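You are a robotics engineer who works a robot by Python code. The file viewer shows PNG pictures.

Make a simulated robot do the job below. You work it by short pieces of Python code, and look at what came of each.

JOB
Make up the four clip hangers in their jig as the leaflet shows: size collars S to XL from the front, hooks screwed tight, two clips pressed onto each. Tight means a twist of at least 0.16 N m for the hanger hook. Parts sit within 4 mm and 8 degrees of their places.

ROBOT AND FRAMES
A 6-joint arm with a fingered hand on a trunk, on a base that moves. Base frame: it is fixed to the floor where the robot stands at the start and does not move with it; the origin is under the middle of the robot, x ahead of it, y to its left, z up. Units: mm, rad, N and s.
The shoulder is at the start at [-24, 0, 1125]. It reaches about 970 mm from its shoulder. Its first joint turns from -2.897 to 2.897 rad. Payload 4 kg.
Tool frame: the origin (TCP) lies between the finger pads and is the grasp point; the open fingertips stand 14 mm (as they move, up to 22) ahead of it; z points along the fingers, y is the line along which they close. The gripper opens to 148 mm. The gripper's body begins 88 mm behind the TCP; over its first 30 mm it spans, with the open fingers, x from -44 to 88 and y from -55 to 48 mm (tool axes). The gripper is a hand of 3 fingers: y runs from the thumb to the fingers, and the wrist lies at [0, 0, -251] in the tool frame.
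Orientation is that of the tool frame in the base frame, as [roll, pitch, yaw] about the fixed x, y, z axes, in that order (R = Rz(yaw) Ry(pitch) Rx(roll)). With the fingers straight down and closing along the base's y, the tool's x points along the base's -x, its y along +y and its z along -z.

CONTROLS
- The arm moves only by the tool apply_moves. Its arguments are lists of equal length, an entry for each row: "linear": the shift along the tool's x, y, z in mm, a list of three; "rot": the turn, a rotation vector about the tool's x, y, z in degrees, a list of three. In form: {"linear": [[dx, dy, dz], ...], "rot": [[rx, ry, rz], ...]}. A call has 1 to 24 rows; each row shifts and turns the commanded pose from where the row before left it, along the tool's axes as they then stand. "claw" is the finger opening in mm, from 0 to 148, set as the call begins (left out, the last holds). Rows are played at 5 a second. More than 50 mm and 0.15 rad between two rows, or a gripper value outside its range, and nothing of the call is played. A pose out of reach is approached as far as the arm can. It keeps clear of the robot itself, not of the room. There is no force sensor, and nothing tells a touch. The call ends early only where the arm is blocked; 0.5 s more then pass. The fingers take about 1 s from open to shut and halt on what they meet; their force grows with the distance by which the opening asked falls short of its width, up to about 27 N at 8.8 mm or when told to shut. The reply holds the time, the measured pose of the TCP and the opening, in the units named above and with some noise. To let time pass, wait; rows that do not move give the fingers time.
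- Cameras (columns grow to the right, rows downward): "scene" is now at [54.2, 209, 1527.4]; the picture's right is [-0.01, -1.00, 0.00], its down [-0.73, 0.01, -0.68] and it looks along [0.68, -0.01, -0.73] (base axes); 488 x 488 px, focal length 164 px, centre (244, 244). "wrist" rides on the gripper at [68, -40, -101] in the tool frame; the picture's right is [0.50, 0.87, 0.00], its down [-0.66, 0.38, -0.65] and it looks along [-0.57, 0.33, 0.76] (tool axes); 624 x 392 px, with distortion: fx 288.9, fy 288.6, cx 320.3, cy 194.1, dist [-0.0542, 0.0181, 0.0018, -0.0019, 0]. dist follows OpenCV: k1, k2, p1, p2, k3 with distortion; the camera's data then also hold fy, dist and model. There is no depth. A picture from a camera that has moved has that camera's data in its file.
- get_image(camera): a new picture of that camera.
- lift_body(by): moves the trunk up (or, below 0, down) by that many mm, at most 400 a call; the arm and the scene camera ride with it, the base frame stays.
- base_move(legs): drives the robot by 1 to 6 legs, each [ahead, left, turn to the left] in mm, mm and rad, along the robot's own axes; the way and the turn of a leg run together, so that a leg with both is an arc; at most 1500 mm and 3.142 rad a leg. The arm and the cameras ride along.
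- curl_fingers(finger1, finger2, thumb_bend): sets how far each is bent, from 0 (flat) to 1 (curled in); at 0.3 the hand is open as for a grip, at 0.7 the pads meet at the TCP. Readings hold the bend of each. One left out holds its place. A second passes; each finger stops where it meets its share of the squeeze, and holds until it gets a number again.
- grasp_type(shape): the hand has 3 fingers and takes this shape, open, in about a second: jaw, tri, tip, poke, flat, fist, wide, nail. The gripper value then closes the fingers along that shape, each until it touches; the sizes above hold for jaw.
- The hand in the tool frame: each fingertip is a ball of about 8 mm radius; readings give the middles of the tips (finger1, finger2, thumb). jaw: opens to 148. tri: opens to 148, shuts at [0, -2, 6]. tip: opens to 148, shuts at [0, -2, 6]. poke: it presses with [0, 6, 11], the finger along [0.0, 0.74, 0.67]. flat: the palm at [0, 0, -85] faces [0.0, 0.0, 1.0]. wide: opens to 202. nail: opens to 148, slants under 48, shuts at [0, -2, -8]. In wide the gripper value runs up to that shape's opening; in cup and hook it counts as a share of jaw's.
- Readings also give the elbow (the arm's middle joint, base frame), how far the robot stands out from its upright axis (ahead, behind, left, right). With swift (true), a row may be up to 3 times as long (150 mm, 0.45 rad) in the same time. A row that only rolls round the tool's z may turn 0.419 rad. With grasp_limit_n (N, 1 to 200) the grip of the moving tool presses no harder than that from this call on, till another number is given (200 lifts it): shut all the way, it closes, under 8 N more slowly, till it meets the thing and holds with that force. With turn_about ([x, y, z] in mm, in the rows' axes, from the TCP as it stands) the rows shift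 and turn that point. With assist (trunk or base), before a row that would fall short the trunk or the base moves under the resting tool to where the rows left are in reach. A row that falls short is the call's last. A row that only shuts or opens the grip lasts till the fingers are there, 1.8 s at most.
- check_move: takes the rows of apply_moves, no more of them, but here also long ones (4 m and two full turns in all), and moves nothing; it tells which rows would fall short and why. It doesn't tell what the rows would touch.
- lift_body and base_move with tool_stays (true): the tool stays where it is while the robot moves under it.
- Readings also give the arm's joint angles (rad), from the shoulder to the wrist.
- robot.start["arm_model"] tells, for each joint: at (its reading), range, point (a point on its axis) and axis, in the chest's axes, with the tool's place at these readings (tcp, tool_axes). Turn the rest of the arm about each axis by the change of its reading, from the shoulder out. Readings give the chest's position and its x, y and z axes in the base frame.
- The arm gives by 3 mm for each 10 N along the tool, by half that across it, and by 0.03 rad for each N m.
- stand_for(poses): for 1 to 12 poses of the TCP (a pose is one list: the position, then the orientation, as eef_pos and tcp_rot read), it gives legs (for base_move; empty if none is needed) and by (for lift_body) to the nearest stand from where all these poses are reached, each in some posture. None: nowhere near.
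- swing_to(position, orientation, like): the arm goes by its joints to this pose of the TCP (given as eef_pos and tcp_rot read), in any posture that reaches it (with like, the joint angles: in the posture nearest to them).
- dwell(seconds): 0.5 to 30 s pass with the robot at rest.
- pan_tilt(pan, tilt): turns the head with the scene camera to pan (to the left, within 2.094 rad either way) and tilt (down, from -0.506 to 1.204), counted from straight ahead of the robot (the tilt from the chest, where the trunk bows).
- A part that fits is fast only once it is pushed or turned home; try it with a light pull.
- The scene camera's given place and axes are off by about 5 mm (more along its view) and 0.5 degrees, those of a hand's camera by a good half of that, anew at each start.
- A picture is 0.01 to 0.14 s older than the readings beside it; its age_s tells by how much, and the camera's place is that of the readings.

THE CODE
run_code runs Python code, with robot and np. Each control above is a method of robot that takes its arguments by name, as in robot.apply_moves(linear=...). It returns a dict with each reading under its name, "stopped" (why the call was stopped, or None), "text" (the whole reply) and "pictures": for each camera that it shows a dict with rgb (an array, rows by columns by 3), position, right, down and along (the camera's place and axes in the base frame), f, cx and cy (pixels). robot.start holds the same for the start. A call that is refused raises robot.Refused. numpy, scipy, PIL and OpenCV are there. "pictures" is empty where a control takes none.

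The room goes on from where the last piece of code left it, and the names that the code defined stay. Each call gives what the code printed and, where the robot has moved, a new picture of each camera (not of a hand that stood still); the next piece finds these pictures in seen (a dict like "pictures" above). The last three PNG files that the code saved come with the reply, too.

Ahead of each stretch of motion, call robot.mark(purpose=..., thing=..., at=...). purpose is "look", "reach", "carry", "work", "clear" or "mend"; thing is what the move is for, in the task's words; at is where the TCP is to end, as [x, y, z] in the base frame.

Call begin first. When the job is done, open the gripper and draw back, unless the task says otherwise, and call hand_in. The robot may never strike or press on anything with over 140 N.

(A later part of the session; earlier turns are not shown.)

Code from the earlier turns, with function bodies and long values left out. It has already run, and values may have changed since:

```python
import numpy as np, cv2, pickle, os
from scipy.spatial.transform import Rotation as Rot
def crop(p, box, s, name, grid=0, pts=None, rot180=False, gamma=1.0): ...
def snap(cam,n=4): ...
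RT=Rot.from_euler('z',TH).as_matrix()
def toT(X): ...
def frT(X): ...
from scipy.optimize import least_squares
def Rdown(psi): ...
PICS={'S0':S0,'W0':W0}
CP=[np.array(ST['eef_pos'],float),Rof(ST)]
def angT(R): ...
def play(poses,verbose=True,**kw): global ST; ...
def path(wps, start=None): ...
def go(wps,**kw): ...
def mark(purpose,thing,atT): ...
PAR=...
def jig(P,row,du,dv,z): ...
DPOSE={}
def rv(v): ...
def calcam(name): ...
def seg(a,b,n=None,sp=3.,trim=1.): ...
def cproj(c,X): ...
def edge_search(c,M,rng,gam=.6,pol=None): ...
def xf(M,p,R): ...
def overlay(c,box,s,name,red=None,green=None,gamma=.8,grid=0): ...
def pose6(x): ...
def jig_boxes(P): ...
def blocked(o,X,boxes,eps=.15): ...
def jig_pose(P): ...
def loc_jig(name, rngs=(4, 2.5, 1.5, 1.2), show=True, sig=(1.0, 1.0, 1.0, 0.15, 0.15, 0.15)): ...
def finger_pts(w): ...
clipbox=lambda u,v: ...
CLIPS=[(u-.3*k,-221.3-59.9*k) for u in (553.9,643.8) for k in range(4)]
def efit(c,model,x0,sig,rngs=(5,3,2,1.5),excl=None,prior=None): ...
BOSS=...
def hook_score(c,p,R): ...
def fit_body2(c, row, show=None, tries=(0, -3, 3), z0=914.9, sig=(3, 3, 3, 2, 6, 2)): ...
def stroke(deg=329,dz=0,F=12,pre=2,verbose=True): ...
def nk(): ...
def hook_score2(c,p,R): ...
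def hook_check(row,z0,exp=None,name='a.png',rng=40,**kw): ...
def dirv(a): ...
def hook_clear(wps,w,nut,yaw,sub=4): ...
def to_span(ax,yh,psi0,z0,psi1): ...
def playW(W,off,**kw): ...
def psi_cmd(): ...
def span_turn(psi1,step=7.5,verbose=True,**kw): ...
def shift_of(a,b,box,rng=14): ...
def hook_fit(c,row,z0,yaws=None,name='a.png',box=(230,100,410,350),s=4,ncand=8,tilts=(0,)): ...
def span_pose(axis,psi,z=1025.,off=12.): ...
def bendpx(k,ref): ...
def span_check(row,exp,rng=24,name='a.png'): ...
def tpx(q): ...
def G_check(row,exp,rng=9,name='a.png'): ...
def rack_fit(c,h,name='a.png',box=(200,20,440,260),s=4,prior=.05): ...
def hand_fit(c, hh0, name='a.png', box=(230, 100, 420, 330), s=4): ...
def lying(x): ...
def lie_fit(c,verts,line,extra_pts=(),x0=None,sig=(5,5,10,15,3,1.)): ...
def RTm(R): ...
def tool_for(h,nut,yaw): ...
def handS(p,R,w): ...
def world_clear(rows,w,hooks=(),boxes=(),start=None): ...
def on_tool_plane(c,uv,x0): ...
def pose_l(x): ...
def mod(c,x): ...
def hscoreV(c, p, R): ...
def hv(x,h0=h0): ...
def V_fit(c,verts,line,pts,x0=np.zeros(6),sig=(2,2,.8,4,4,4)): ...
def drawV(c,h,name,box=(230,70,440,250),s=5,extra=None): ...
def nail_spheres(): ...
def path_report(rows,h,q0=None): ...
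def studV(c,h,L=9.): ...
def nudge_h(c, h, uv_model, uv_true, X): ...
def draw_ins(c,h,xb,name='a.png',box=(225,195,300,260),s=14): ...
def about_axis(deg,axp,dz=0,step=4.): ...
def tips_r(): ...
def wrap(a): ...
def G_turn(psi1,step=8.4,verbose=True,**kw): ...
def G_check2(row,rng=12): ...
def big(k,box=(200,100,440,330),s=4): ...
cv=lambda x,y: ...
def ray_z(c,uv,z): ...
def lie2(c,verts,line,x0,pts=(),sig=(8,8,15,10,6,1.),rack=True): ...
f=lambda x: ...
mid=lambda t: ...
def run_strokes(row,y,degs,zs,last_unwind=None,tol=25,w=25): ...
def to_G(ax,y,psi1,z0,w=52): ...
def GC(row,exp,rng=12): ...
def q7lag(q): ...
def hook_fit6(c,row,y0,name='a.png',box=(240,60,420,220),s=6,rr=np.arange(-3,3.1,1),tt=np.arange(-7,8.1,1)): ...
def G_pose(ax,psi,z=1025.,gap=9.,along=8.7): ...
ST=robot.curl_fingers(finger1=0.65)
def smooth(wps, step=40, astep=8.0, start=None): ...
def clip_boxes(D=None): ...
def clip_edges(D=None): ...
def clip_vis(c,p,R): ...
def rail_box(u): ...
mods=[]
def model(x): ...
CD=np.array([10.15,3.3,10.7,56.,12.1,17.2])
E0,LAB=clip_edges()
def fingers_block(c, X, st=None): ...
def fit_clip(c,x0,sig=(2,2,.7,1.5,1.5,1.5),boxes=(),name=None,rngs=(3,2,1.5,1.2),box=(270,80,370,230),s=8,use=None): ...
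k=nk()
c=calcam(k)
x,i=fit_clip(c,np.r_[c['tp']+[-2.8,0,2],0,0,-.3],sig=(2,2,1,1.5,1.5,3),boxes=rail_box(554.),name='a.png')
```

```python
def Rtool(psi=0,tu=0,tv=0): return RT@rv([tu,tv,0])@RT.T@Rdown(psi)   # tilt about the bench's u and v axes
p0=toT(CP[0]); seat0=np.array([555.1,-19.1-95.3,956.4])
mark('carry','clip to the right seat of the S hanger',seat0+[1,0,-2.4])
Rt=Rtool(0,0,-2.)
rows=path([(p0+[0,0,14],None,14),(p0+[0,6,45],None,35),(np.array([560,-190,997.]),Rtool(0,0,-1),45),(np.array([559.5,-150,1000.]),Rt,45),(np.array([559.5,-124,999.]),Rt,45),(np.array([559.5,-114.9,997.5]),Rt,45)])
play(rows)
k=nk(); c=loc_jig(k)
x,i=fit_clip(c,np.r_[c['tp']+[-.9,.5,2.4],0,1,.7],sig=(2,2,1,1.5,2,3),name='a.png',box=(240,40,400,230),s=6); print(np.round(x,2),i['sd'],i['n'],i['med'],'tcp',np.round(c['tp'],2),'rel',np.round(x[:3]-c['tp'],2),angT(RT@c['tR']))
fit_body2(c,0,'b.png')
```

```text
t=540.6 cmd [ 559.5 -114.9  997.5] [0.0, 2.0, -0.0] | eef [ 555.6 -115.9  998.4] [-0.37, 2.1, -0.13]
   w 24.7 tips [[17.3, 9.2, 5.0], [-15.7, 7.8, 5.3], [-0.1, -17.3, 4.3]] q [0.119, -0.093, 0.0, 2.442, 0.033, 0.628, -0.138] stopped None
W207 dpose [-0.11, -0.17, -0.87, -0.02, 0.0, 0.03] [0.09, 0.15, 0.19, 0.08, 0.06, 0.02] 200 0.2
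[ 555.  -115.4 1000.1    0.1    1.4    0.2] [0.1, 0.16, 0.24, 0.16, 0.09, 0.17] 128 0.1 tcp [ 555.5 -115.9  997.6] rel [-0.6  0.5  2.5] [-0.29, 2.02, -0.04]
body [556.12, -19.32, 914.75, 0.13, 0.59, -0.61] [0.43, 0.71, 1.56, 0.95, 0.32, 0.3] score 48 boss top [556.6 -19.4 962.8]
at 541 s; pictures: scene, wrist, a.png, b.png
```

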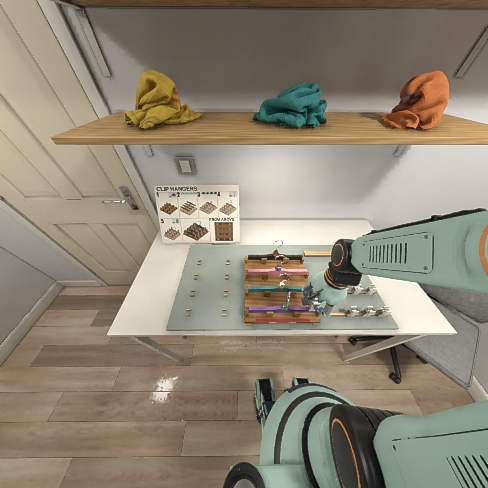

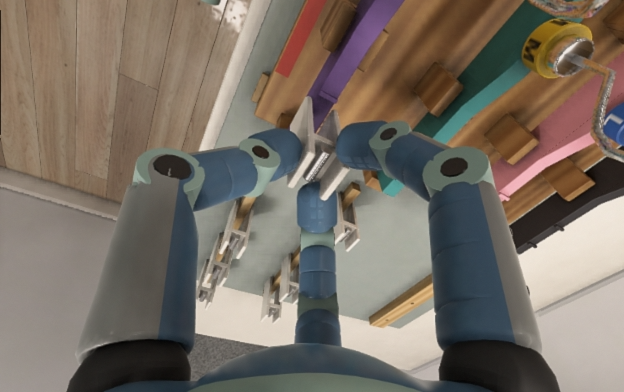

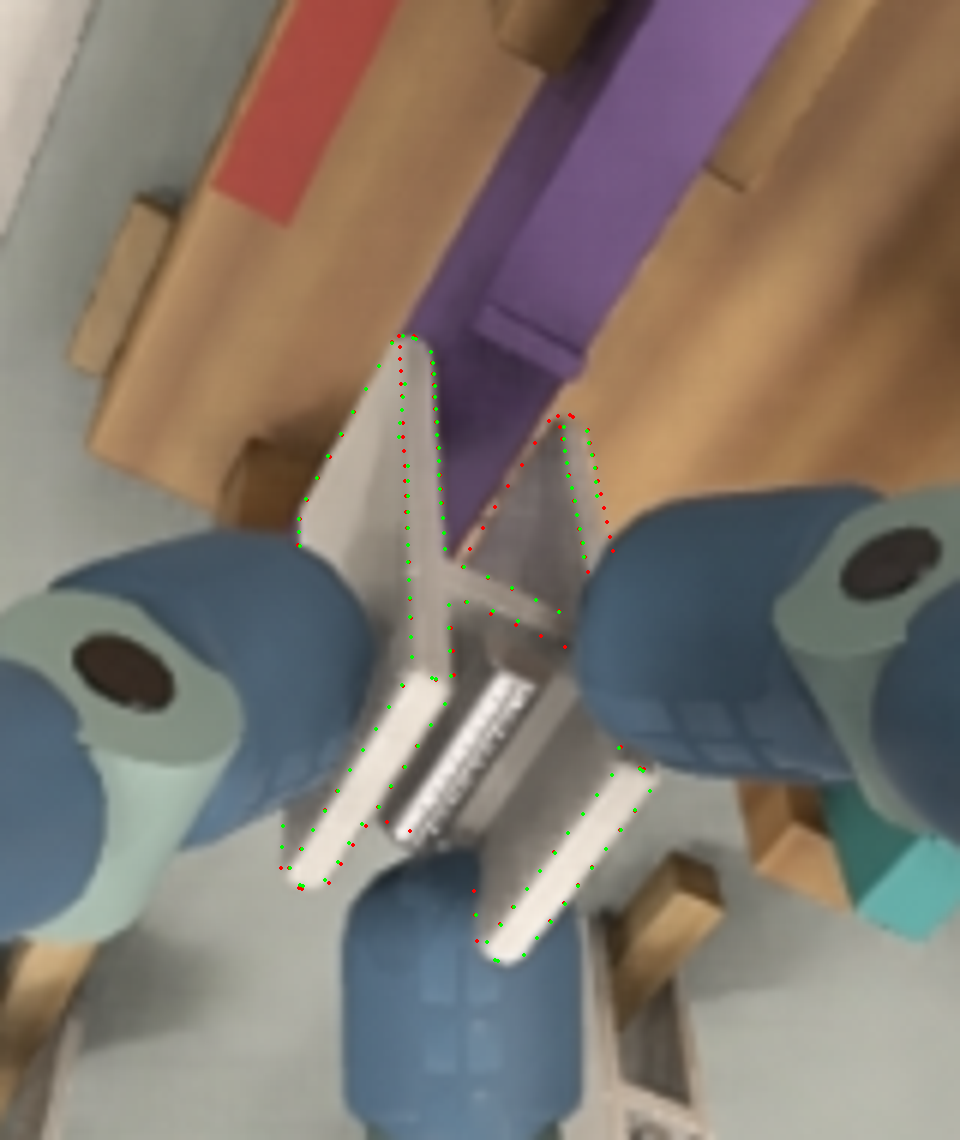

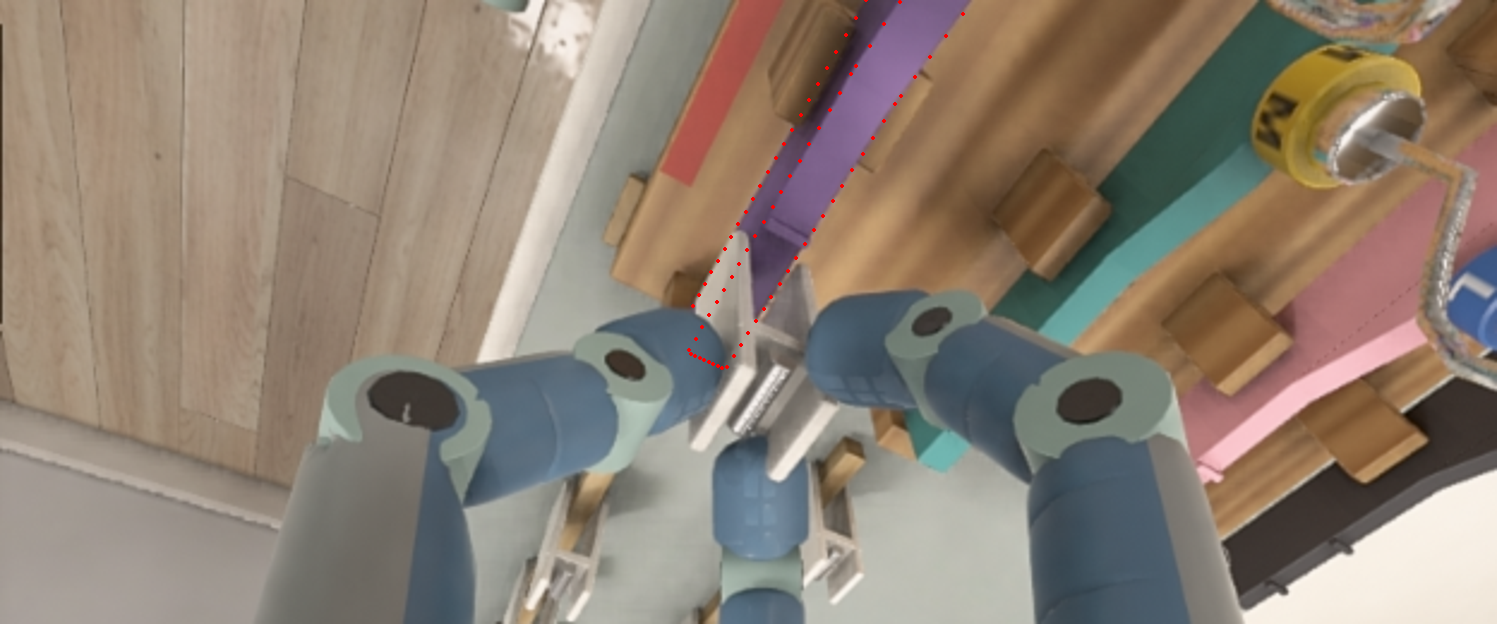

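```python
BH=24.3; RIB=[(80.,83.),(107.5,110.5)]
def bar_boxes(): 
    B=[(np.array([-6,-125,0.]),np.array([6,125,BH]),'b')]
    for s in (-1,1):
        for a,b in RIB: B.append((np.array([-6,min(s*a,s*b),BH-1]),np.array([6,max(s*a,s*b),BH+2]),'r'))
    return B
def bar_edges():
    E=[];lab=[]
    def add(p,q,l,**k): e=seg(p,q,**k); E.append(e); lab.extend([l]*len(e))
    for s in (-1,1):
        for u in (-6,6):
            for a,b in ((46,80),(83,107.5),(110.5,125)): add([u,s*a,BH],[u,s*b,BH],'top',sp=2,trim=2)
            add([u,s*64,0],[u,s*125,0],'bot',sp=2.5); add([u,s*125,0],[u,s*125,BH],'end',sp=2.5,trim=2)
        add([-6,s*125,BH],[6,s*125,BH],'end',n=6,trim=1.5)
        for a,b in RIB:
            for v in (a,b):
                add([-6,s*v,BH+2],[6,s*v,BH+2],'ribt',n=6,trim=1.5); add([-6,s*v,BH],[6,s*v,BH],'ribb',n=6,trim=1.5)
    return np.vstack(E),np.array(lab)
EB,LB=bar_edges()
JP,JR=jig_pose(PAR); JB=jig_boxes(PAR)
def fit_bar(c,row,clips=(),x0=None,sig=(1.5,2,.3,.15,2.5,.6),name=None,rngs=(3,2,1.5,1.2),box=(220,0,420,200),s=6,skip=('ribb',),extra=None):
    if x0 is None: x0=np.array([np.ravel(jig(PAR,row,0,0,914.9))[0],BOSS[row][1],914.9,0,0,-.25])
    x=np.array(x0,float)
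    for it in range(2):
        p,R=pose6(x); X=xf(EB,p,R)[:,:3]; o=c['position']
        m=~blocked(R.T@(o-p),EB[:,:3],bar_boxes())&~fingers_block(c,X)&~blocked(JR.T@(o-JP),(X-JP)@JR,JB,eps=-.5)&~np.isin(LB,skip)
        for xc in clips:
            pc,Rc=pose6(xc); m&=~blocked(Rc.T@(o-pc),(X-pc)@Rc,clip_boxes(),eps=-.7)
        m&=((X-o)@c['along']>.6*np.linalg.norm(X-o,axis=1))
        x,i=efit(c,lambda x:xf(EB[m],*pose6(x)),x,sig,rngs=rngs if it==0 else rngs[-2:],prior=x0)
    if name: overlay(c,box,s,name,i['uv'] if extra is None else np.vstack([i['uv'],extra]),i['q'],gamma=.75)
    return x,i
def rel_clip(xc,xb):
    pc,Rc=pose6(xc); pb,Rb=pose6(xb); f=lambda q:Rb.T@(pc+Rc@np.array(q,float)-pb)-[0,0,BH]
    return dict(bottom=np.round(f([0,0,-CD[3]]),2).tolist(),bridge=np.round(f([0,0,-CD[5]]),2).tolist(),rot=np.round(np.degrees(Rot.from_matrix(Rb.T@Rc).as_rotvec()),1).tolist())
xc=x.copy()
xb,ib=fit_bar(c,0,[xc],name='a.png',box=(280,0,400,150),s=8,extra=i['uv']); print(np.round(xb,2),ib['sd'],ib['n'],ib['med']); print(rel_clip(xc,xb))
```

```text
[555.6 -19.7 914.9   0.    1.1  -0.1] [0.36, 0.14, 0.3, 0.15, 0.28, 0.25] 41 0.08
{'bottom': [-2.4, -95.65, 4.98], 'bridge': [-2.21, -95.67, 43.78], 'rot': [0.0, 0.3, 0.3]}
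at 541 s; pictures: a.png
```

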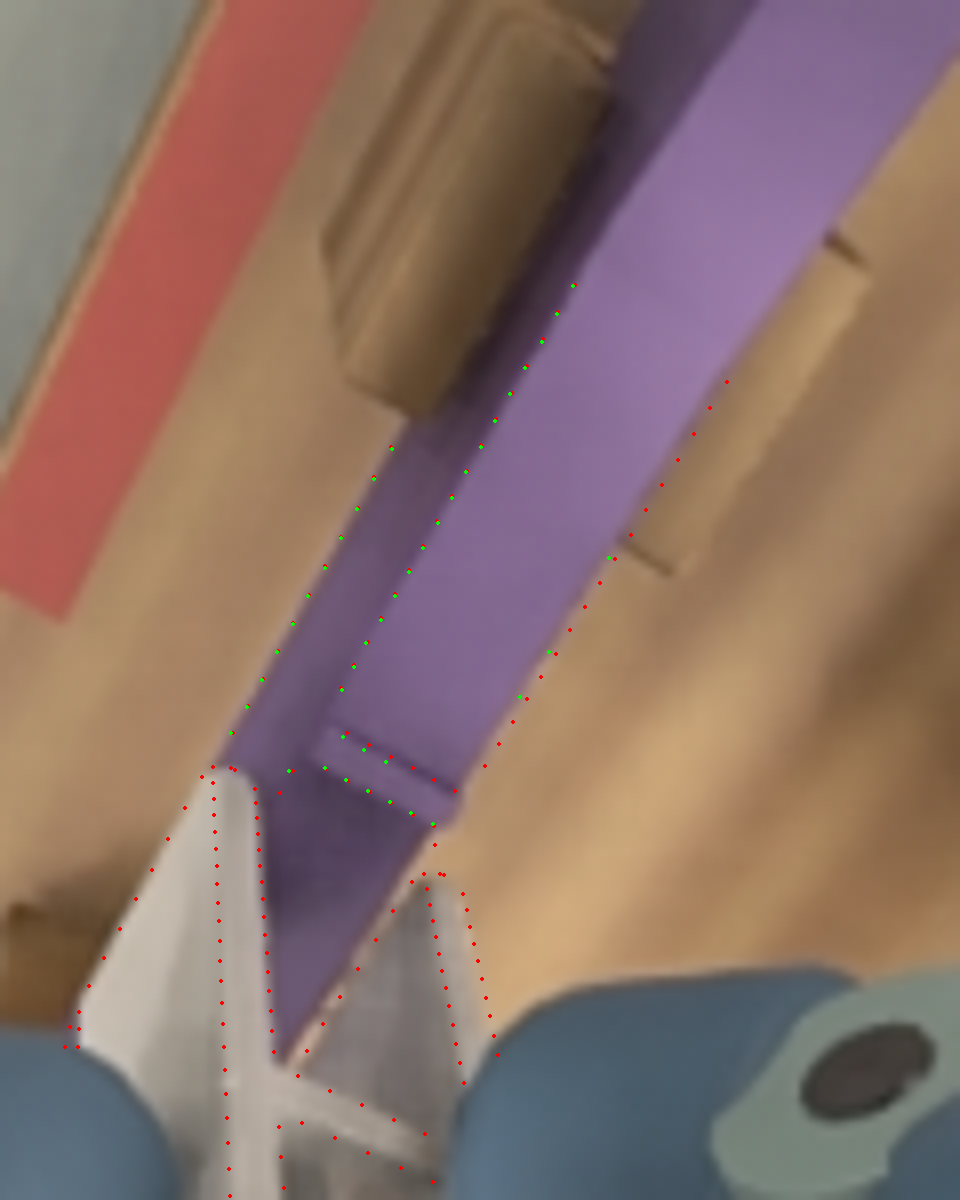

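```python
def clip_cmd(xc,bottom,rot,ref=None):
    # commanded pose that takes the clip's bottom centre to `bottom` with rotation vector rot
    pc,Rc=pose6(xc); b0=pc+Rc@[0,0,-CD[3]]; Q=rv(rot)@Rc.T; p,R=ref or CP
    off=toT(p)-TP_
    return frT(np.array(bottom)+Q@(TP_-b0)+off),RT@Q@RT.T@R
def look_clip(row,side,xb0=None,name='a.png',held=True,box=(260,20,400,220),s=6,others=(),bsig=(1.5,2,.3,.15,2.5,.6),jigfit=True,xc0=None):
    global TP_,HC
    k=nk(); c=loc_jig(k) if jigfit else calcam(k); TP_=c['tp'].copy()
    if held: x0=np.r_[c['tp']+c['tR']@HC[0],np.degrees(Rot.from_matrix(c['tR']@HC[1]).as_rotvec())]
    else: x0=xc0
    pb,Rb=pose6(xb0) if xb0 is not None else (np.r_[BOSS[row][:2],914.9],np.eye(3))
    bx=[(pb+[-6,-125,0],pb+[6,125,BH],'b')]
    xc,ic=fit_clip(c,x0,sig=(1.5,1.5,1,1.5,1.5,2),boxes=bx)
    if held: HC=(c['tR'].T@(xc[:3]-c['tp']),c['tR'].T@rv(xc[3:]))
    xb,ib=fit_bar(c,row,[xc]+list(others),x0=xb0,sig=bsig,name=name,box=box,s=s,extra=ic['uv'])
    print('tcp',np.round(c['tp'],2).tolist(),'cmd',np.round(toT(CP[0]),1).tolist(),'clip',np.round(xc,2).tolist(),ic['n'],ic['med'],'in hand',np.round(c['tR'].T@(xc[:3]-c['tp']),2).tolist())
    print('bar',np.round(xb,2).tolist(),ib['sd'],ib['n'],ib['med']); print(rel_clip(xc,xb))
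    return c,xc,xb
TP_=c['tp'].copy(); HC=(c['tR'].T@(xc[:3]-c['tp']),c['tR'].T@rv(xc[3:]))
tgt=clip_cmd(xc,[555.8,-115.0,940.9],[0,0.3,-.15]); print(toT(tgt[0]),angT(tgt[1]))
play([tgt],verbose=False)
c,xc,xb=look_clip(0,-1)
```

```text
[ 560.7 -114.5  994.3] [-0.37, 3.09, -0.08]
W208 dpose [0.16, 0.58, -0.84, -0.15, -0.07, 0.13] [0.08, 0.17, 0.18, 0.1, 0.05, 0.03] 191 0.2
tcp [557.36, -115.75, 994.37] cmd [560.7, -114.5, 994.3] clip [557.24, -115.4, 996.95, 0.37, 1.47, -0.58] 135 0.13 in hand [0.34, 0.01, -2.59]
bar [556.9, -20.12, 914.66, 0.1, 0.03, -0.65] [0.24, 0.14, 0.29, 0.15, 0.26, 0.16] 62 0.25
{'bottom': [-0.03, -94.87, 2.17], 'bridge': [0.95, -95.05, 40.96], 'rot': [0.3, 1.5, 0.1]}
at 541 s; pictures: scene, wrist, a.png
```

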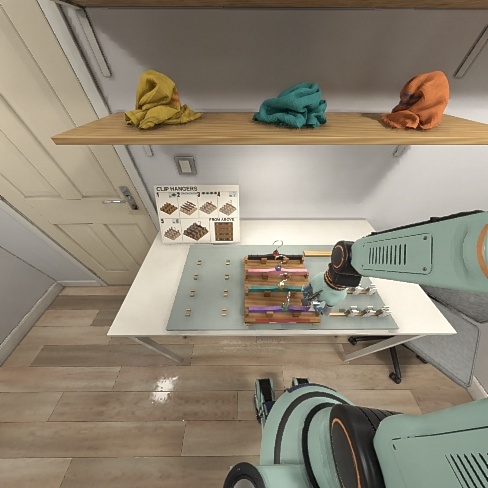

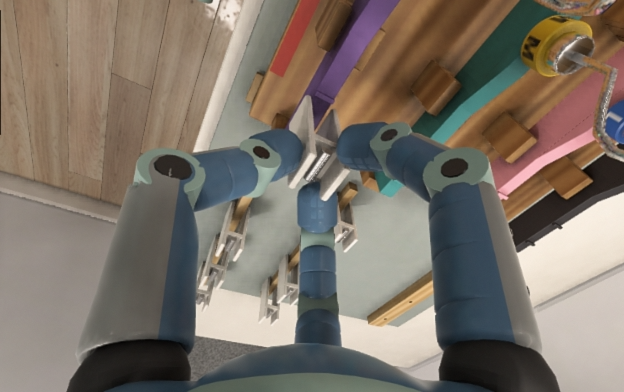

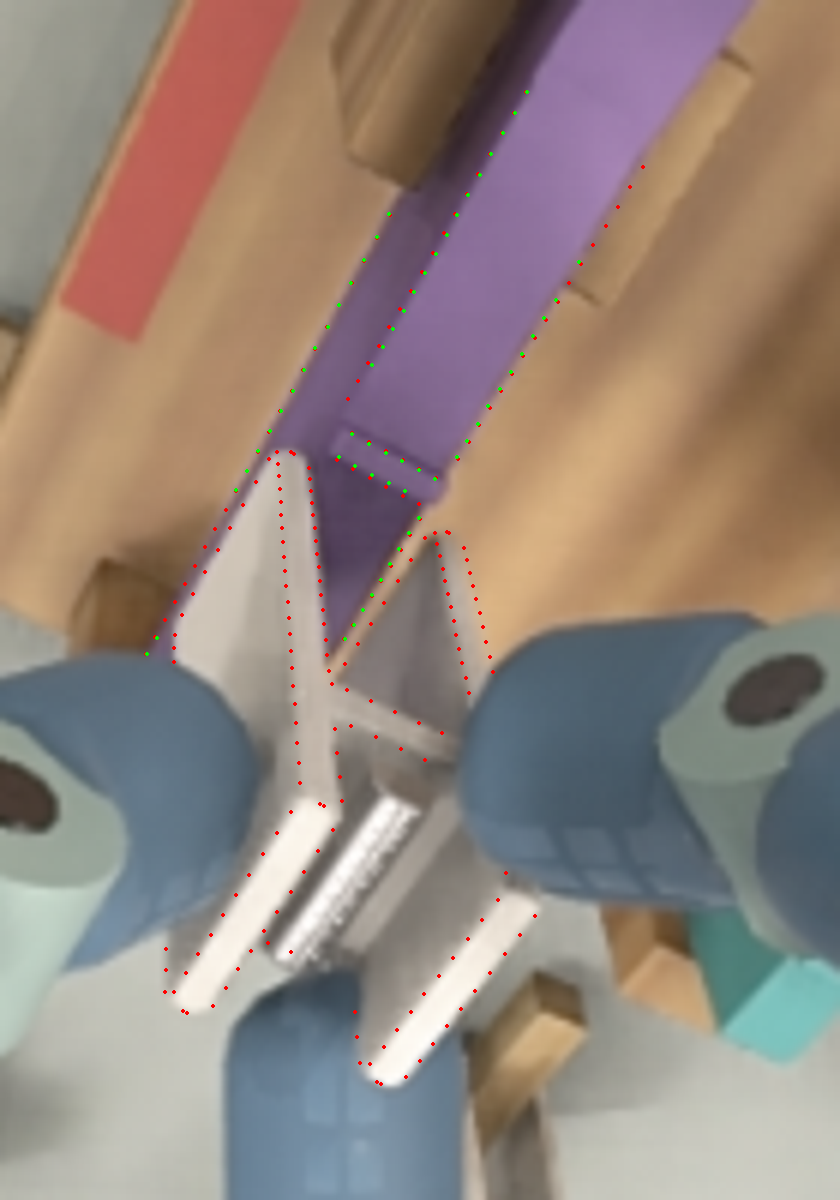

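```python
print('in-hand rot',np.round(np.degrees(Rot.from_matrix((RT.T@Rdown(0))@HC[1]).as_rotvec()),2))
mark('work','press the clip onto the S hanger',[556,-115,954])
p0=toT(CP[0])
go([(p0+[0,-.2,-10],None,5)],verbose=False)
c,xc,xb=look_clip(0,-1,bsig=(1.5,2,.3,1.5,2.5,.6))
print('in-hand rot',np.round(np.degrees(Rot.from_matrix((RT.T@Rdown(0))@HC[1]).as_rotvec()),2),ST['fingertips'])
```

```text
in-hand rot [ 0.4  4.5 -0.2]
W209 dpose [0.55, -0.12, -0.11, -0.21, -0.16, 0.06] [0.07, 0.13, 0.17, 0.09, 0.05, 0.02] 190 0.23
tcp [557.16, -114.87, 984.54] cmd [560.7, -114.7, 984.3] clip [557.01, -114.53, 987.02, 0.63, 1.61, -0.03] 123 0.11 in hand [0.34, -0.03, -2.49]
bar [556.13, -20.44, 914.77, 3.37, 1.17, 0.61] [0.37, 0.18, 0.3, 0.75, 0.31, 0.33] 48 0.17
{'bottom': [-2.08, -92.35, -2.58], 'bridge': [-1.78, -90.5, 36.17], 'rot': [-2.7, 0.4, -0.7]}
in-hand rot [0.7 4.6 0.3] [[16.0, 9.1, 4.9], [-15.7, 7.8, 5.3], [0.2, -16.7, 4.3]]
at 542 s; pictures: scene, wrist, a.png
```

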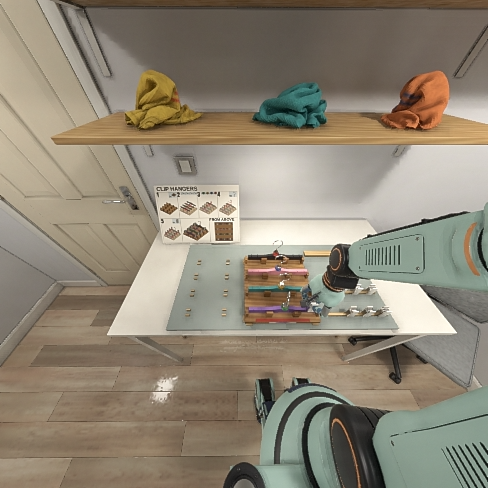

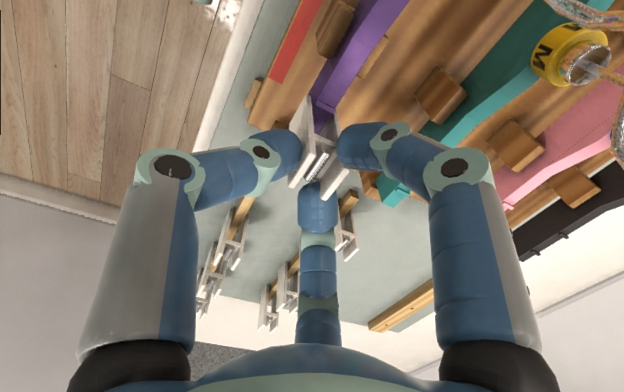

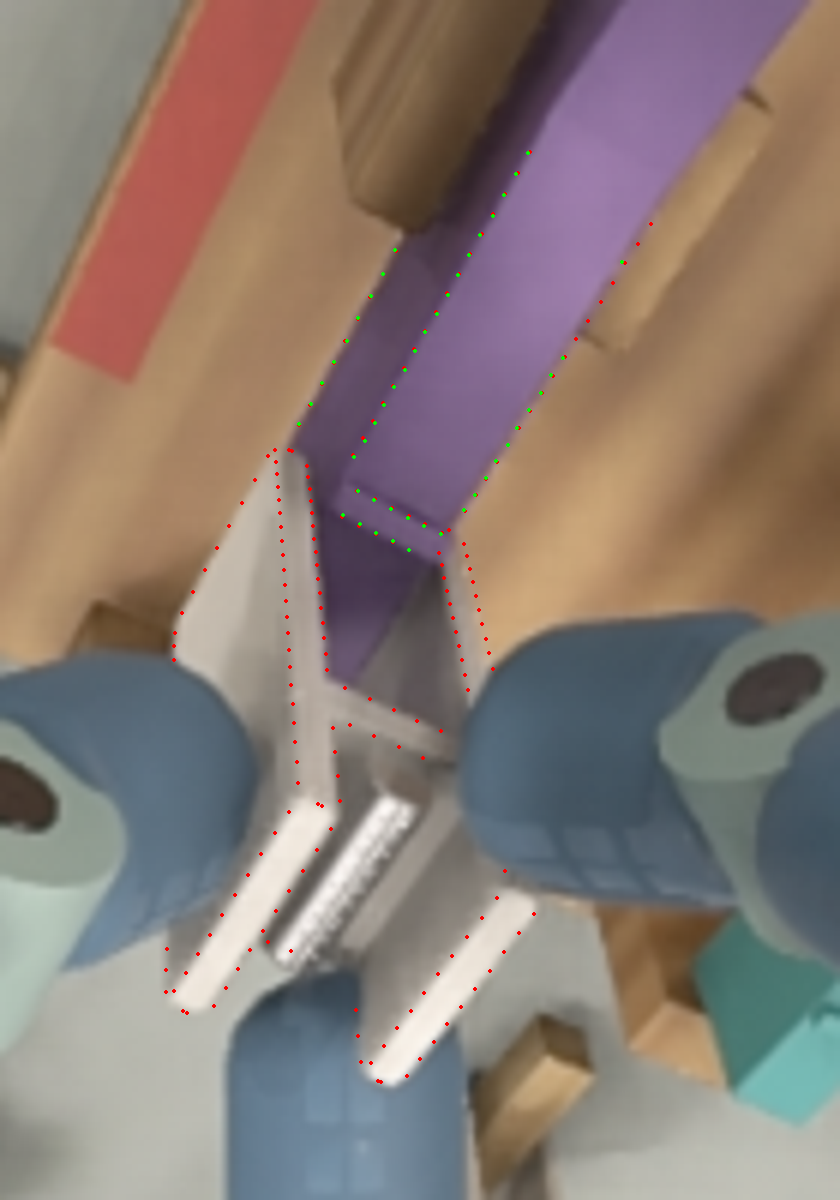

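```python
def saw_pose(y,side,row):
    # y: u, v, rock angle (deg, >0: pressed end goes down), lean about v, yaw
    R0=rv([0,y[3],y[4]]); p0=np.array([y[0],y[1],914.9]); Q=rv([-side*y[2],0,0])
    s=side if y[2]>=0 else -side
    piv=np.array([y[0],BOSS[row][1]-0.5+s*61.5,914.9]); p=piv+Q@(p0-piv); R=Q@R0
    return np.r_[p,np.degrees(Rot.from_matrix(R).as_rotvec())]
def fit_saw(c,row,side,clips,y0,sig=(1.2,.5,4,2.5,.5),name=None,box=(260,20,400,220),s=6,extra=None,rngs=(3,2,1.5,1.2)):
    y=np.array(y0,float)
    for it in range(2):
        p,R=pose6(saw_pose(y,side,row)); X=xf(EB,p,R)[:,:3]; o=c['position']
        m=~blocked(R.T@(o-p),EB[:,:3],bar_boxes())&~fingers_block(c,X)&~blocked(JR.T@(o-JP),(X-JP)@JR,JB,eps=-.5)&(LB!='ribb')
        for xc_ in clips:
            pc,Rc=pose6(xc_); m&=~blocked(Rc.T@(o-pc),(X-pc)@Rc,clip_boxes(),eps=-.7)
        m&=((X-o)@c['along']>.6*np.linalg.norm(X-o,axis=1))
        y,i=efit(c,lambda y:xf(EB[m],*pose6(saw_pose(y,side,row))),y,sig,rngs=rngs if it==0 else rngs[-2:],prior=y0)
    if name: overlay(c,box,s,name,i['uv'] if extra is None else np.vstack([i['uv'],extra]),i['q'],gamma=.75)
    return y,i
for q in ('W207','W208','W209'):
    cc=calcam(q); x_,_=fit_clip(cc,np.r_[cc['tp']+cc['tR']@HC[0],np.degrees(Rot.from_matrix(cc['tR']@HC[1]).as_rotvec())])
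    y,iy=fit_saw(cc,0,-1,[x_],[555.6,-19.8,0.1,0,-.25]); print(q,np.round(y,2),iy['sd'],iy['n'],iy['med'],rel_clip(x_,saw_pose(y,-1,0)))
S=snap('scene',8); crop(S,(235,270,335,330),12,'b.png',gamma=.9); PICS['S209']=S
```

```text
W207 [555.6 -19.7   0.5   1.1  -0.1] [0.38, 0.4, 1.23, 0.28, 0.3] 42 0.12 {'bottom': [-2.42, -95.44, 5.2], 'bridge': [-2.18, -95.15, 44.0], 'rot': [-0.4, 0.3, 0.3]}
W208 [556.2 -19.1   2.7   0.2  -0.1] [0.25, 0.2, 0.59, 0.24, 0.16] 65 0.22 {'bottom': [-0.38, -94.62, 3.31], 'bridge': [0.47, -93.07, 42.07], 'rot': [-2.3, 1.2, -0.6]}
W209 [555.7 -19.9   0.1   1.1   0.2] [0.39, 0.38, 1.2, 0.27, 0.31] 38 0.1 {'bottom': [-0.89, -94.0, -8.11], 'bridge': [-0.54, -94.35, 30.69], 'rot': [0.5, 0.5, -0.2]}
at 542 s; pictures: b.png
```

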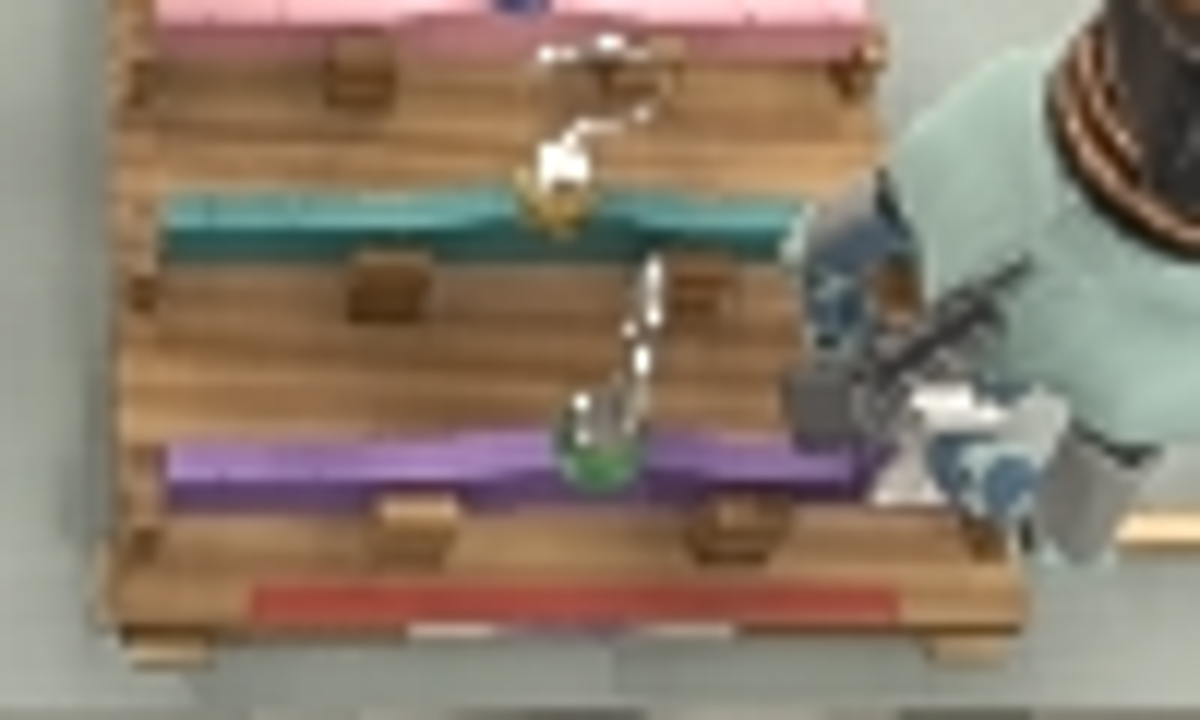

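```python
def look2(row,side,y0,name='a.png',held=True,box=(260,20,400,220),s=6,others=(),sig=(1.2,.5,4,2.5,.5),xc0=None,jigfit=True):
    global TP_,HC
    k=nk(); c=loc_jig(k,show=False) if jigfit else calcam(k); TP_=c['tp'].copy()
    x0=np.r_[c['tp']+c['tR']@HC[0],np.degrees(Rot.from_matrix(c['tR']@HC[1]).as_rotvec())] if held else xc0
    pb=np.array([y0[0],y0[1],914.9]); bx=[(pb+[-6,-125,0],pb+[6,125,BH],'b')]
    xc,ic=fit_clip(c,x0,sig=(1.5,1.5,1.5,1.5,1.5,2),boxes=bx)
    if held: HC=(c['tR'].T@(xc[:3]-c['tp']),c['tR'].T@rv(xc[3:]))
    y,iy=fit_saw(c,row,side,[xc]+list(others),y0,sig=sig,name=name,box=box,s=s,extra=ic['uv'])
    print(k,'dpose',np.round(DPOSE.get(k,np.zeros(6)),2).tolist(),'tcp',np.round(c['tp'],2).tolist(),'cmd',np.round(toT(CP[0]),1).tolist(),'tips',tips_r())
    print(' clip',np.round(xc,2).tolist(),ic['n'],ic['med'],'in hand',np.round(c['tR'].T@(xc[:3]-c['tp']),2).tolist(),np.round(np.degrees(Rot.from_matrix((RT.T@Rdown(0))@HC[1]).as_rotvec()),1).tolist())
    print(' bar u,v,rock,lean,yaw',np.round(y,2).tolist(),iy['sd'],iy['n'],iy['med']); print(' ',rel_clip(xc,saw_pose(y,side,row)))
    return c,xc,y
p0=toT(CP[0])
go([(p0+[0,-.9,-8],None,8),(p0+[0,-.9,-26.5],None,9.5)],verbose=False)
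c,xc,y=look2(0,-1,[555.6,-19.8,0.1,0.5,-.1])
S=snap('scene',8); crop(S,(235,270,335,330),12,'b.png',gamma=.9)
```

```text
W210 dpose [0.35, 0.62, 0.04, -0.27, -0.05, 0.01] tcp [557.14, -115.48, 958.14] cmd [560.7, -115.6, 957.8] tips [18.4 17.5 16.7]
 clip [556.68, -115.07, 960.96, 1.7, 1.37, 0.4] 110 0.14 in hand [0.4, -0.31, -2.84] [1.8, 4.3, 0.7]
 bar u,v,rock,lean,yaw [555.27, -20.19, 0.13, 1.95, 0.29] [0.17, 0.06, 0.17, 0.26, 0.11] 61 0.22
  {'bottom': [-0.07, -93.25, -34.12], 'bridge': [-0.47, -94.31, 4.66], 'rot': [1.6, -0.6, 0.1]}
at 543 s; pictures: scene, wrist, a.png, b.png
```

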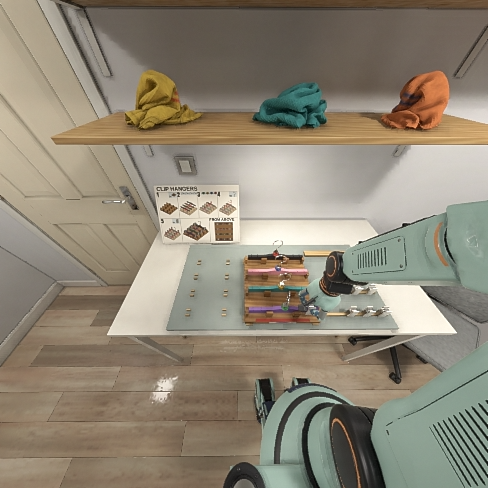

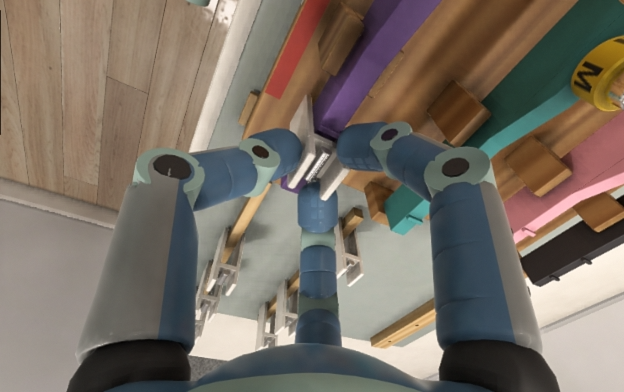

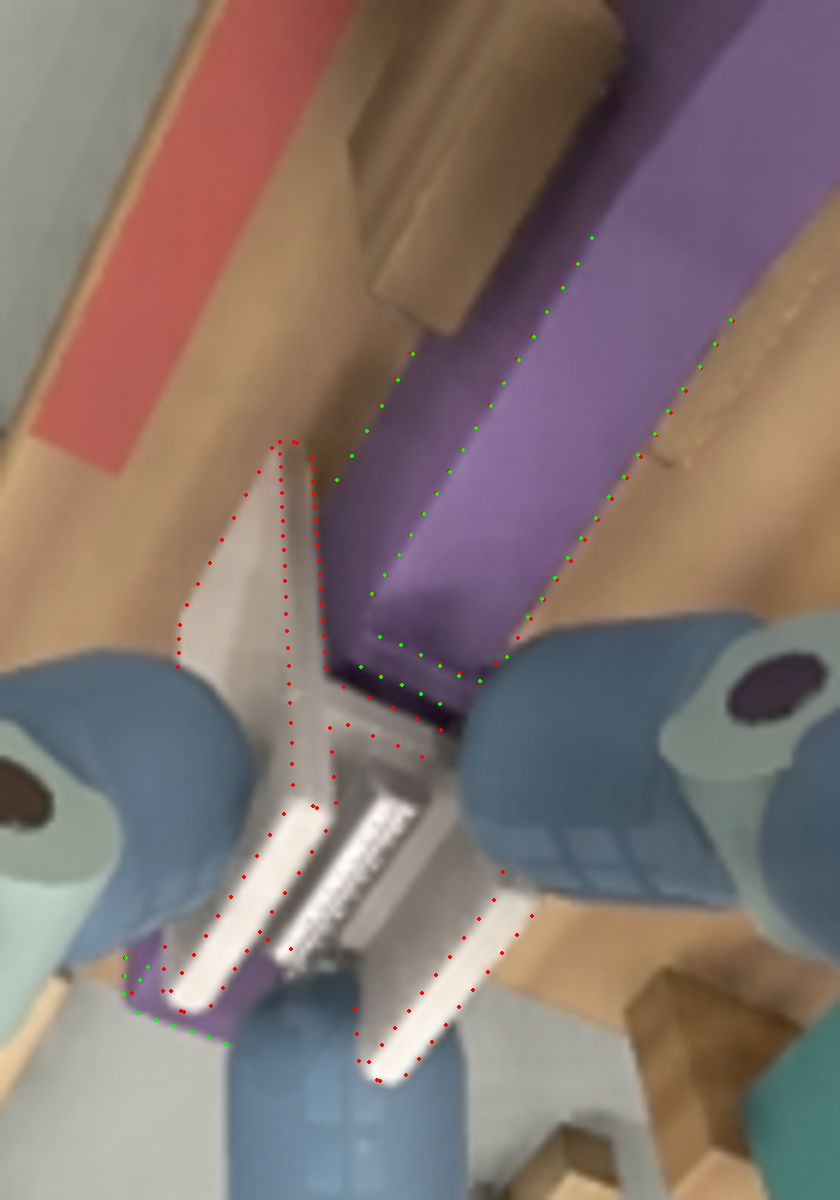

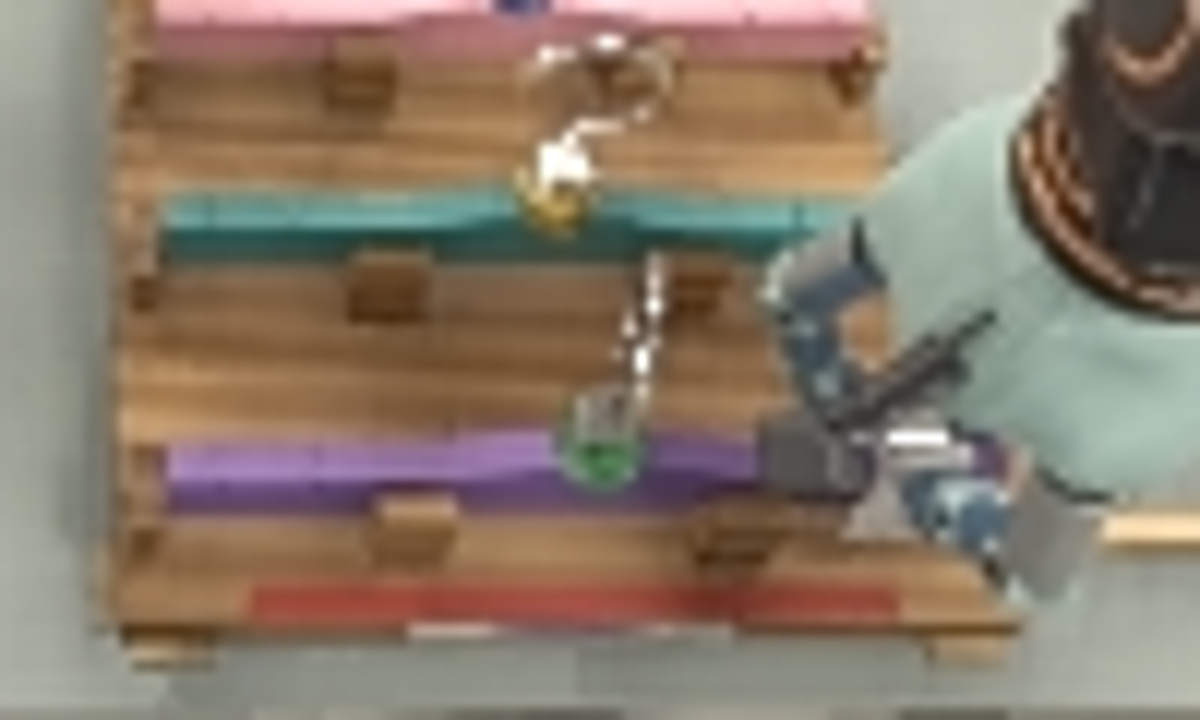

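```python
p0=toT(CP[0])
go([(p0+[0,-1.0,-2],None,8),(p0+[0,-1.0,-5.5],None,9.5)],verbose=False)
c,xc,y=look2(0,-1,[555.4,-20.1,0.1,1,0.1],sig=(1.2,.8,4,2.5,.5))
S=snap('scene',8); crop(S,(235,270,335,330),12,'b.png',gamma=.9)
```

```text
W211 dpose [0.81, -0.71, -0.84, -0.23, -0.03, 0.02] tcp [556.86, -116.77, 953.3] cmd [560.7, -116.6, 952.3] tips [18.3 18.5 16.7]
 clip [556.26, -117.13, 956.4, 4.38, 0.9, 0.51] 116 0.13 in hand [-0.37, -0.44, -3.13] [4.4, 3.8, 0.8]
 bar u,v,rock,lean,yaw [555.45, -20.12, 4.03, 1.58, 0.24] [0.19, 0.09, 0.19, 0.26, 0.12] 46 0.19
  {'bottom': [-0.16, -93.67, -36.37], 'bridge': [-0.61, -93.91, 2.43], 'rot': [0.3, -0.7, 0.2]}
at 544 s; pictures: scene, wrist, a.png, b.png
```

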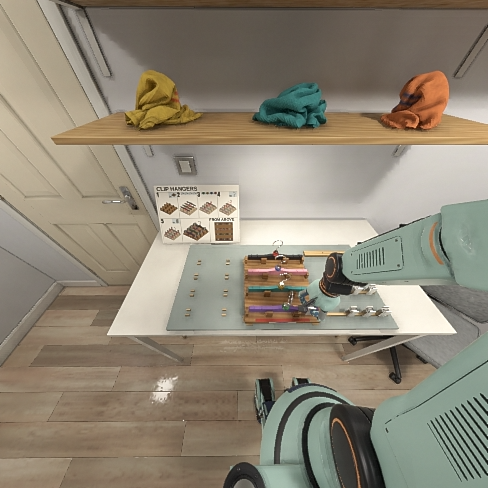

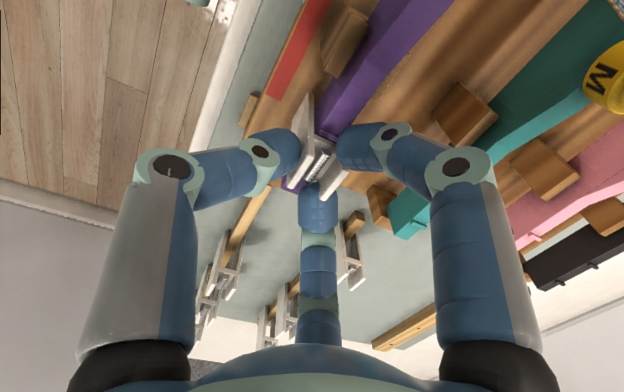

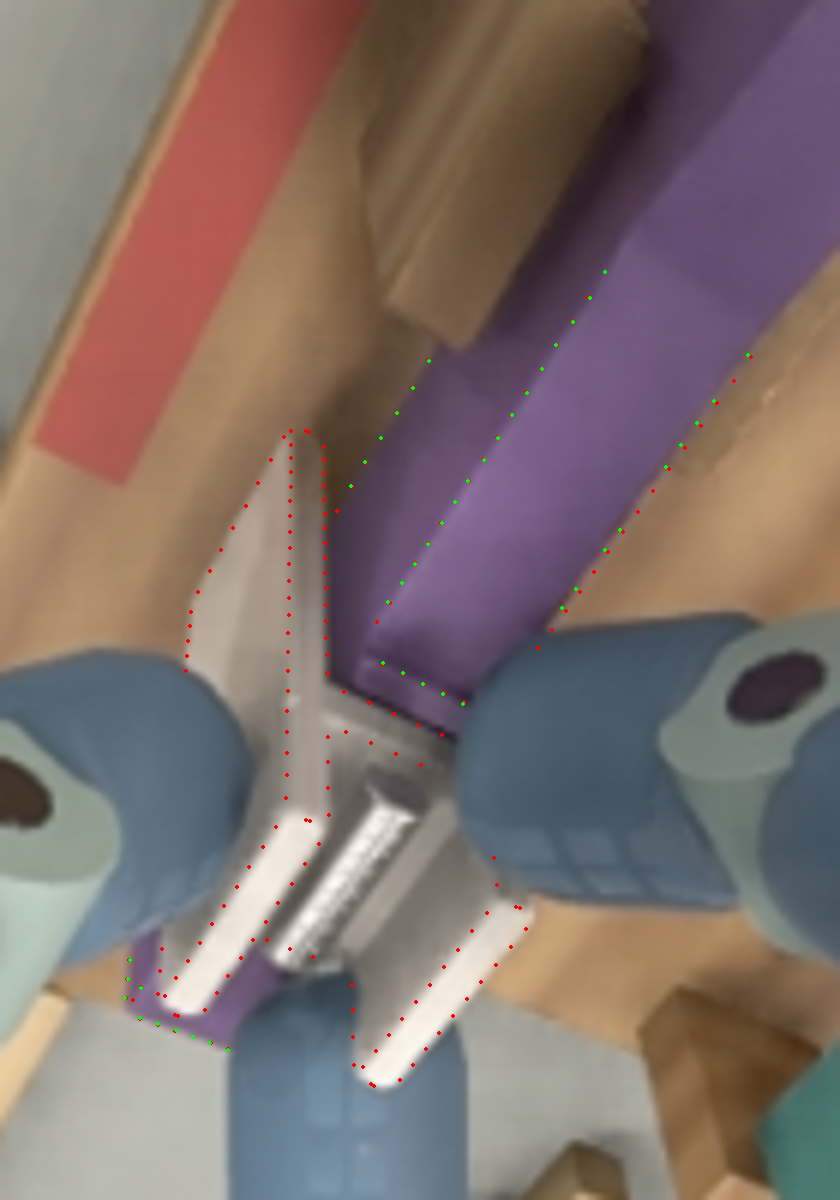

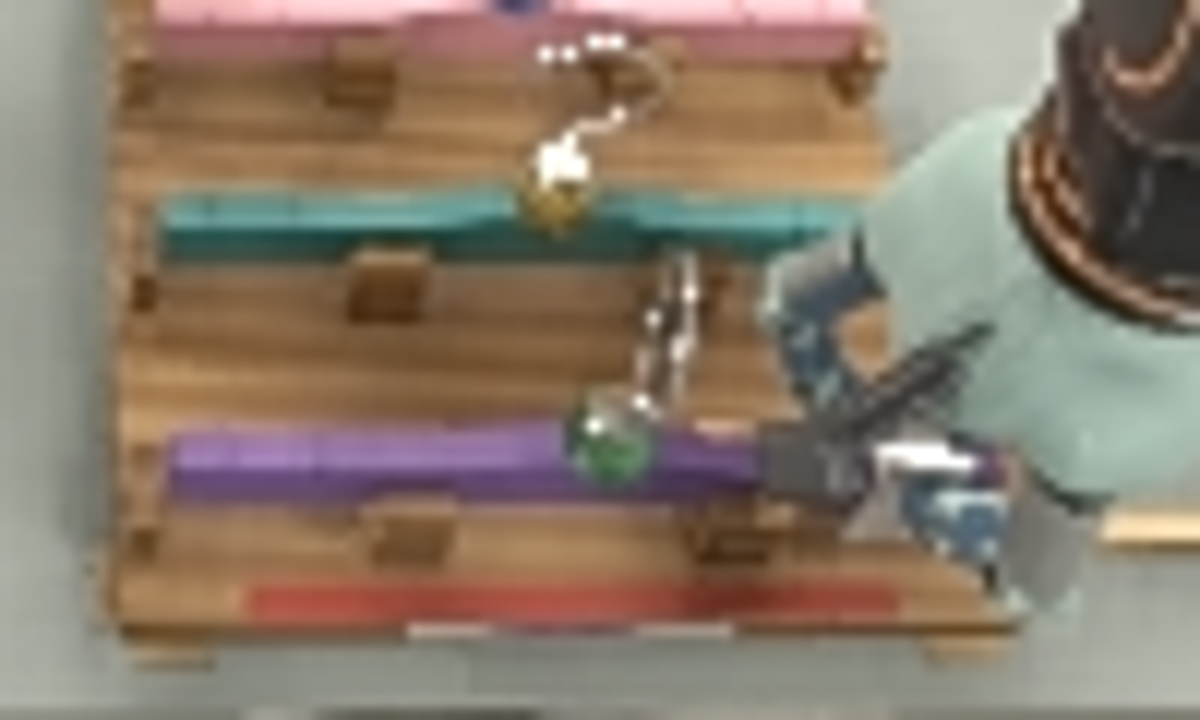

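```python
def joint_clip(views,D0,sigD=(.5,.5,.7,1.5,2,2)):
    items=[]
    for q,idx in views:
        cc=calcam(q)
        for i in idx:
            p=np.r_[CLIPS[i],928.8]; X=E0[:,:3]+p
            others=[clipbox(*CLIPS[j]) for j in range(8) if j!=i and (j>0 or int(q[1:])<206)]
            m=clip_vis(cc,p,np.eye(3))&~blocked(cc['position'],X,rail_box(p[0])+[(np.array(a,float),np.array(b,float)) for a,b in others],eps=-.5)&~fingers_block(cc,X)
            uv=cproj(cc,X); m&=(uv[:,0]>5)&(uv[:,0]<618)&(uv[:,1]>5)&(uv[:,1]<340)
            if m.sum()>60: items.append((q,i,cc,m))
    x=np.r_[D0,np.zeros(2*len(items))]
    def pts(x,j):
        q,i,cc,m=items[j]; E,_=clip_edges(x[:6]); return xf(E[m],np.r_[np.array(CLIPS[i])+x[6+2*j:8+2*j],872.6+x[3]],rv([0,0,-.3]))
    for rng in (2,1.5,1.2,1.0):
        S_=[edge_search(items[j][2],pts(x,j),rng) for j in range(len(items))]
        def res(x):
            r=[(((cproj(items[j][2],pts(x,j)[:,:3])-S_[j][0])*S_[j][1]).sum(1)/.35)[S_[j][2]] for j in range(len(items))]
            e=np.concatenate(r); return np.r_[np.sign(e)*np.sqrt(np.log1p(e**2)),(x[:6]-D0)/sigD,x[6:]/1.5]
        s=least_squares(res,x); x=s.x
    print([(q,i,int(m.sum())) for q,i,cc,m in items]); print(np.round(x[:6],2),np.round(np.sqrt(np.diag(np.linalg.pinv(s.jac.T@s.jac)))[:6],2)); print(np.round(x[6:].reshape(-1,2),1).tolist())
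    return x,items,pts
xj,items,pts=joint_clip([('W204',[0,1,2,5]),('W205',[0,1,2,5]),('W203',[0,1,4,5]),('W210',[4,5]),('W211',[4,5]),('W209',[1,4])],CD.copy())
crop(PICS['W205'],(350,205,420,310),11,'b.png',gamma=.9)
j=[n for n,it in enumerate(items) if it[0]=='W205' and it[1]==5][0]
overlay(items[j][2],(350,205,420,310),11,'a.png',cproj(items[j][2],pts(xj,j)[:,:3]),gamma=.9)
crop(PICS['W211'],(275,95,355,205),11,'c.png',gamma=.6)
```

```text
[('W204', 0, 181), ('W204', 1, 175), ('W204', 2, 172), ('W204', 5, 175), ('W205', 0, 181), ('W205', 1, 179), ('W205', 2, 164), ('W205', 5, 174), ('W203', 0, 172), ('W203', 1, 172), ('W203', 4, 175), ('W203', 5, 99), ('W210', 4, 100), ('W211', 4, 119), ('W209', 1, 97), ('W209', 4, 82)]
[10.2  3.3 10.6 55.6 11.9 17.3] [0.  0.  0.  0.1 0.1 0.1]
[[0.5, 0.5], [0.4, 0.3], [0.4, 0.1], [0.7, -0.2], [0.4, 0.5], [0.3, 0.8], [0.2, 0.8], [0.1, 0.1], [-1.0, 0.1], [-1.0, -0.6], [0.3, 0.1], [0.2, -0.1], [1.7, -0.0], [1.5, -0.0], [-1.7, 0.4], [1.7, 0.2]]
at 544 s; pictures: b.png, a.png, c.png
```

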